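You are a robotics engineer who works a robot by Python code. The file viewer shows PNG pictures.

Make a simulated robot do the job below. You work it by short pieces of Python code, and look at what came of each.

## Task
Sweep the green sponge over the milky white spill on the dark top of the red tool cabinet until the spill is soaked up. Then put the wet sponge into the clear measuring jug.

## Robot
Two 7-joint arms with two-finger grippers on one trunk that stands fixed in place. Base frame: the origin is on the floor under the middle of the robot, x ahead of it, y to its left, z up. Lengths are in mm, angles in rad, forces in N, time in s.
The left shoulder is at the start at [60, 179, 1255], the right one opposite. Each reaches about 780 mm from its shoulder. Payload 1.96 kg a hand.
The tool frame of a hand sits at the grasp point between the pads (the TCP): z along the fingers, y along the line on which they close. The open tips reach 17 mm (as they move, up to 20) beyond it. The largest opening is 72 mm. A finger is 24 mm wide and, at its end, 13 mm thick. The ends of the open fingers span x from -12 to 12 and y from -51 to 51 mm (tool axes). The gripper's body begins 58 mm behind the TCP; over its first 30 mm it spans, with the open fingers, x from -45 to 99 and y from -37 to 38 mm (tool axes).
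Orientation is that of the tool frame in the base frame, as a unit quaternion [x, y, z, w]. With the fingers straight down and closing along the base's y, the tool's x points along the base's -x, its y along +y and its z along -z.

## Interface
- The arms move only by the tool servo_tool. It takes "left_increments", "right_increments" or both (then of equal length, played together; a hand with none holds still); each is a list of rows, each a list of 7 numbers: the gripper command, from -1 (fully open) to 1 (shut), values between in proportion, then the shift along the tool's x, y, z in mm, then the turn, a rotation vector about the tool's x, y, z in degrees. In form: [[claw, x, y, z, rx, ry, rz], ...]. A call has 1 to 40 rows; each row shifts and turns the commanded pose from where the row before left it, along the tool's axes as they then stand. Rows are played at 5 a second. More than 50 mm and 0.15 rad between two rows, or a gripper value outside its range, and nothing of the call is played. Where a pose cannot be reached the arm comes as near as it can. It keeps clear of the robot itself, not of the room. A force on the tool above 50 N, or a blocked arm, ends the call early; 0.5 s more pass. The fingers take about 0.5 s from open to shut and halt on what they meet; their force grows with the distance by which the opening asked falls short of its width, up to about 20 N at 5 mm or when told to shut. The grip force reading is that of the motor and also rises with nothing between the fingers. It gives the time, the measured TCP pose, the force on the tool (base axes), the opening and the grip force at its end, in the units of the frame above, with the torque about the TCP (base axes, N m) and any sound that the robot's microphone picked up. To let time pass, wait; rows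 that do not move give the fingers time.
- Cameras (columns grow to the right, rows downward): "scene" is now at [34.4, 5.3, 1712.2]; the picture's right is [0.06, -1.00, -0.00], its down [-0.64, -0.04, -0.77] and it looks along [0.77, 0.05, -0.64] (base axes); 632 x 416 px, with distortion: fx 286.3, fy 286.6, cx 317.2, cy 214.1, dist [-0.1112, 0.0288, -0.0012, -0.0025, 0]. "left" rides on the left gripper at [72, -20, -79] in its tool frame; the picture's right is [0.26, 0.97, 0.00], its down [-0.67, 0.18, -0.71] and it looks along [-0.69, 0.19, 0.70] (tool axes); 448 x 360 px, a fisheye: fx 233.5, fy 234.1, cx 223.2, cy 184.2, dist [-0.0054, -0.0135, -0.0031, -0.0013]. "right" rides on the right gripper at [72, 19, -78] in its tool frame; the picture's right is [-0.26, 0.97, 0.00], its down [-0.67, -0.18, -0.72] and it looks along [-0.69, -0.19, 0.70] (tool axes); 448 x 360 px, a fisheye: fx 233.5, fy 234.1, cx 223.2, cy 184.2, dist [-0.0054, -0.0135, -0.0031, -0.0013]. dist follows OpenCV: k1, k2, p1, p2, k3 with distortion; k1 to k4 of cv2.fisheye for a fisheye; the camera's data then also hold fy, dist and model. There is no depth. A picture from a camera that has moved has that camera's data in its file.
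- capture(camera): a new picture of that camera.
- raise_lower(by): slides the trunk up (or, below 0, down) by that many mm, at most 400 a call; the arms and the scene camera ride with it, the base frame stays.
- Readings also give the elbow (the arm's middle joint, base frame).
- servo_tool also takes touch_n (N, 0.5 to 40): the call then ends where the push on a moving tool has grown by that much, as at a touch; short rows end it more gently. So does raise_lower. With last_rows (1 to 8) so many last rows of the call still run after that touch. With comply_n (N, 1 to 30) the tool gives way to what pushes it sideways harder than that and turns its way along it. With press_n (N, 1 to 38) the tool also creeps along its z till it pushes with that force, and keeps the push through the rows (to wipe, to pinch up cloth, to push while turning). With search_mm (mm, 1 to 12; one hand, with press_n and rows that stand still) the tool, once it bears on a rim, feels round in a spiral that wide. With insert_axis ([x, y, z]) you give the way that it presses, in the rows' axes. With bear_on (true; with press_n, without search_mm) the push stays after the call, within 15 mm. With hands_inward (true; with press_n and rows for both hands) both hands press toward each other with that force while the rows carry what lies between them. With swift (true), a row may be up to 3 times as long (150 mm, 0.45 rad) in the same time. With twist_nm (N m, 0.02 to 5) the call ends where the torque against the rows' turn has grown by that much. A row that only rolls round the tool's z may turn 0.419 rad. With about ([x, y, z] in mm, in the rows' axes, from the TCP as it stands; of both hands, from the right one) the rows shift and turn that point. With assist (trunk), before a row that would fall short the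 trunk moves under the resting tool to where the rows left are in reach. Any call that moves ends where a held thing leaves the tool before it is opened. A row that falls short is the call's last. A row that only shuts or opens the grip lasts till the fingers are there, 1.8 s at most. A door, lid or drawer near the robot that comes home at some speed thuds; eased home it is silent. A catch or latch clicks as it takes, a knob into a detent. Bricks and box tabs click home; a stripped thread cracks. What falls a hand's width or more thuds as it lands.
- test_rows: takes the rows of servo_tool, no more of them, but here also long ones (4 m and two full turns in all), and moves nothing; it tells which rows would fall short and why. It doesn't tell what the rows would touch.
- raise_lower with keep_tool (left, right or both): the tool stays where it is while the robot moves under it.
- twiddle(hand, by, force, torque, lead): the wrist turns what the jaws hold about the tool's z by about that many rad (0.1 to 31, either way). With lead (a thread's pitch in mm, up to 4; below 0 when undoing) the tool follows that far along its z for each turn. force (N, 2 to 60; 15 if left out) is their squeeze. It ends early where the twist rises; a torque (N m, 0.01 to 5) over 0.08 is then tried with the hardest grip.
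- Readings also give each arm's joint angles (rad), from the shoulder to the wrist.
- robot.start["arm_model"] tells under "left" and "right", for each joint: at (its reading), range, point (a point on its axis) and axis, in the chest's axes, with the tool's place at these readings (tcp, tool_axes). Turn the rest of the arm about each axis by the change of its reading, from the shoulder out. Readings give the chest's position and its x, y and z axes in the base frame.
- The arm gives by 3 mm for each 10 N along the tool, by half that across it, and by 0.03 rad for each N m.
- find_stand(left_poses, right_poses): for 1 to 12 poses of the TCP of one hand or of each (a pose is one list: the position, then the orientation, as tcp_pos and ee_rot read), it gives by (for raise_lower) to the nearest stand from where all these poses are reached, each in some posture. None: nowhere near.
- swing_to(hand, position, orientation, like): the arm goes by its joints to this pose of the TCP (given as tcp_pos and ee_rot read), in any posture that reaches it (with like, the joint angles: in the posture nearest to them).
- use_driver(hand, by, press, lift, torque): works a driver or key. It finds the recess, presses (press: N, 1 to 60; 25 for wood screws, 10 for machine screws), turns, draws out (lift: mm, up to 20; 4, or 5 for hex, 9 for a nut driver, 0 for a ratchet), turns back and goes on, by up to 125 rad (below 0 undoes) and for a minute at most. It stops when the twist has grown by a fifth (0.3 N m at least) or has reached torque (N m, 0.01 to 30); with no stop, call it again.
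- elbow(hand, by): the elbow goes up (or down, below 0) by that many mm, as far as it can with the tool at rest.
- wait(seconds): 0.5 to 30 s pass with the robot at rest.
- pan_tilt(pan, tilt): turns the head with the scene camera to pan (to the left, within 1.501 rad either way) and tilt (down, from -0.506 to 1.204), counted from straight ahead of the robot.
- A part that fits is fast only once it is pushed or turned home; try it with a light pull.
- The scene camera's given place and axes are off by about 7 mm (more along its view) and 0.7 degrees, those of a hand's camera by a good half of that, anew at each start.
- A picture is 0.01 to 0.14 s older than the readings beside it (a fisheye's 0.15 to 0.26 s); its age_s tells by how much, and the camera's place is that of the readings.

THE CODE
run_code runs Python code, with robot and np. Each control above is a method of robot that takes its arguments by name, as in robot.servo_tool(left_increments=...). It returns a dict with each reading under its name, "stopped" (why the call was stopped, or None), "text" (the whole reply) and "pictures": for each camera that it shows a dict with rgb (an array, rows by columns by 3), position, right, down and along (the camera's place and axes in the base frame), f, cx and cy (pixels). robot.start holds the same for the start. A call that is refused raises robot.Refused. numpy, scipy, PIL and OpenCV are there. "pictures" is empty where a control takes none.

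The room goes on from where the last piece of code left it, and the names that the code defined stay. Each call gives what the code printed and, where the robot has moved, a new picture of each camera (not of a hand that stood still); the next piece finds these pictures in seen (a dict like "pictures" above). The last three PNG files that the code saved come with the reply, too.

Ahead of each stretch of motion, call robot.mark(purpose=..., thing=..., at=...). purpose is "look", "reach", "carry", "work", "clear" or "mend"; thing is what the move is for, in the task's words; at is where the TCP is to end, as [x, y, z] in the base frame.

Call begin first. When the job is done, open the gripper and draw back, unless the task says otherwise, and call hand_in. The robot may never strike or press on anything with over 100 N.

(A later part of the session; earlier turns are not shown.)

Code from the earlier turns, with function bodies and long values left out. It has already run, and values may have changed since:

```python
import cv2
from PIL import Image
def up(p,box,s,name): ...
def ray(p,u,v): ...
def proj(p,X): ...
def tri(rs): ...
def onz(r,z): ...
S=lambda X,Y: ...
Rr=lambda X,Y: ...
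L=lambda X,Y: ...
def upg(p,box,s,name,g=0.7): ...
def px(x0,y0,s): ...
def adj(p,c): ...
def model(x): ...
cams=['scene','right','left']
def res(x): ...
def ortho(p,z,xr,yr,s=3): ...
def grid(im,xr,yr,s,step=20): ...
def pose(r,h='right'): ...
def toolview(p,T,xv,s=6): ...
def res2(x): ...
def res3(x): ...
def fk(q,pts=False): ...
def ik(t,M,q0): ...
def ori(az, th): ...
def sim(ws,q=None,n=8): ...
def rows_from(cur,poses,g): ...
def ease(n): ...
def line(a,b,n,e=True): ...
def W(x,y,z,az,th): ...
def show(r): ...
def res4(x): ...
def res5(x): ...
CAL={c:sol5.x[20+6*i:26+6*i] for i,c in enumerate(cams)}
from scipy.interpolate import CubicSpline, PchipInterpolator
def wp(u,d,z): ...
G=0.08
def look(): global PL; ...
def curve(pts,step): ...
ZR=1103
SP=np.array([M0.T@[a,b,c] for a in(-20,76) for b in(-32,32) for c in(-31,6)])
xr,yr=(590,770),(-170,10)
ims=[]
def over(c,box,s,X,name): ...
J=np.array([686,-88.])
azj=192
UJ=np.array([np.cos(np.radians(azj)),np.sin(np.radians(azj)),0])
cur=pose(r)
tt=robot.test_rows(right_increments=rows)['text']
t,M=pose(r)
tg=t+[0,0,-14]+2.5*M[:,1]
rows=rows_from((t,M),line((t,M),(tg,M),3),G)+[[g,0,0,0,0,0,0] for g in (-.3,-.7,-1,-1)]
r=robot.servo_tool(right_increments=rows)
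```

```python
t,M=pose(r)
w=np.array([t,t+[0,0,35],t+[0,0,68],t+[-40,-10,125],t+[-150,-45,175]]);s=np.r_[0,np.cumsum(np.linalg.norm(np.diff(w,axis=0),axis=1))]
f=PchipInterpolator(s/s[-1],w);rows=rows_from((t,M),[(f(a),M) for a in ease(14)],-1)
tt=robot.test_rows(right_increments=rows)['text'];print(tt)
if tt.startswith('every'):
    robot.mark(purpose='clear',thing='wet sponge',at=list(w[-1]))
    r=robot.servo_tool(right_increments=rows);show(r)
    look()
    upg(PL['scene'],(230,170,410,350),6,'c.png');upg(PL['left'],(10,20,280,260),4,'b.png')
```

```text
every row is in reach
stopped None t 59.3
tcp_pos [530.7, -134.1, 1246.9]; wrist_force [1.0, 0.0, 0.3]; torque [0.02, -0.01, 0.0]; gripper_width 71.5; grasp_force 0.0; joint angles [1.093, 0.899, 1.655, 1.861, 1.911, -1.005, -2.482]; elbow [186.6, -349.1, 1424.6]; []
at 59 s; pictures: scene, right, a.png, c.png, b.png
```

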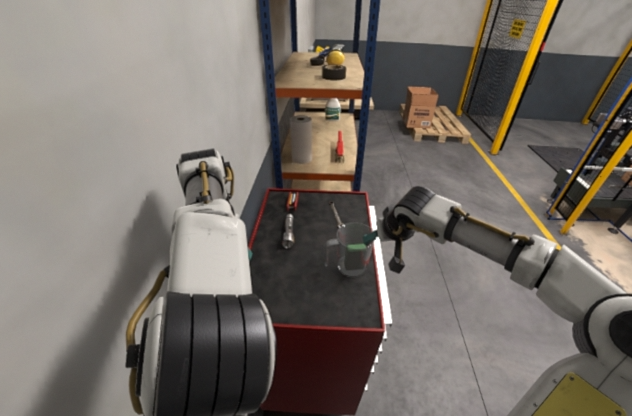

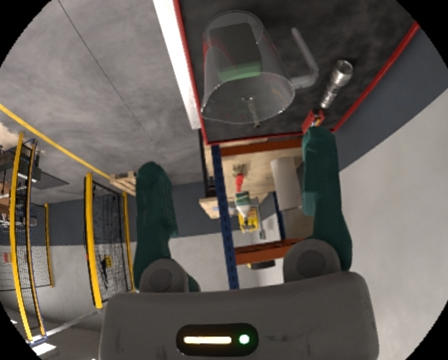

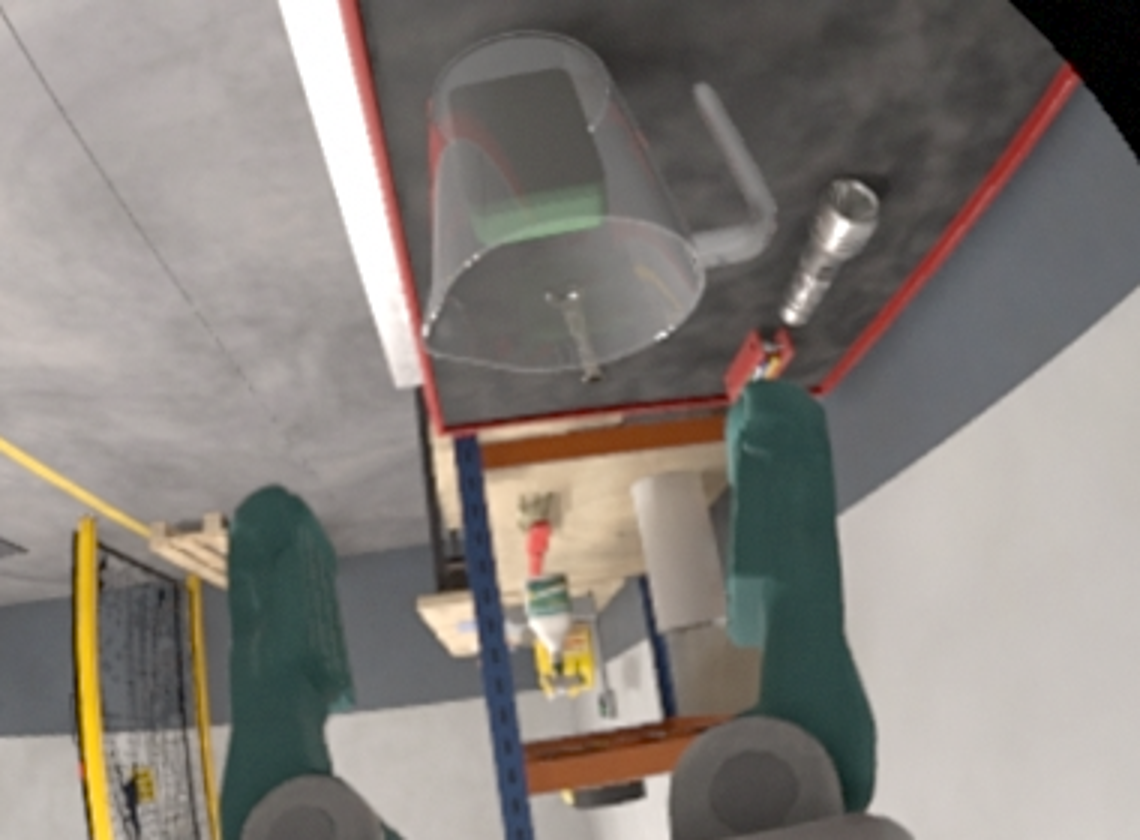

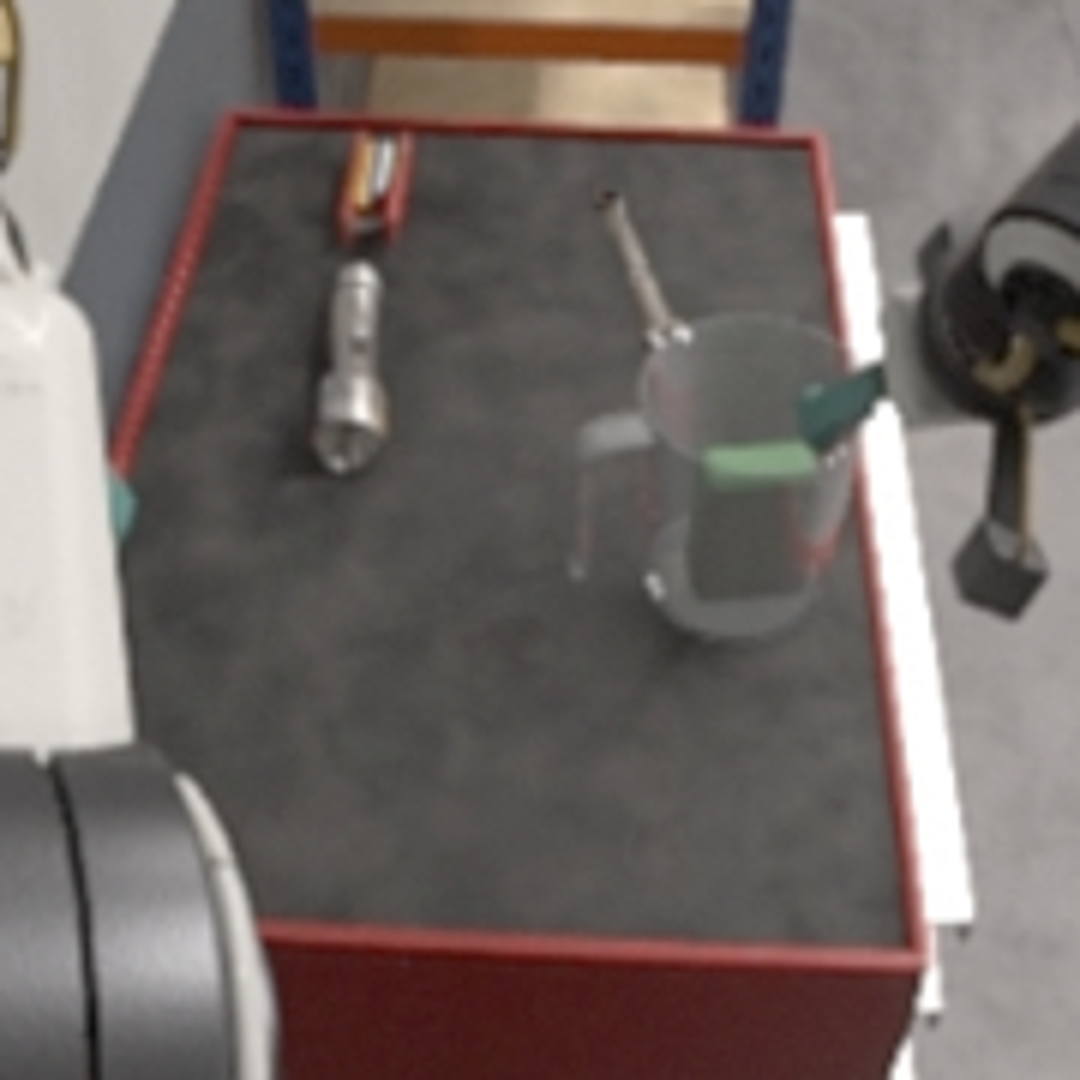

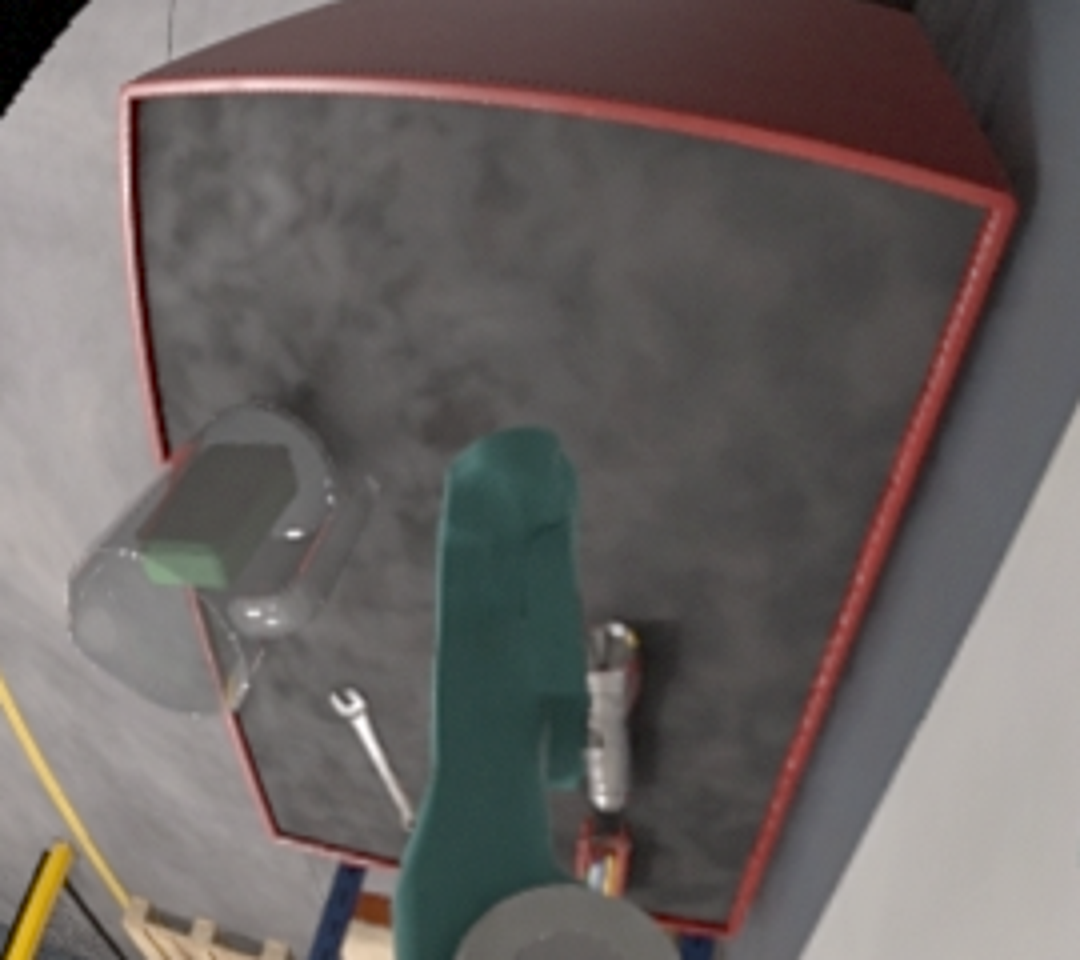

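Request:
hand_in()

```text
Handed in.
```

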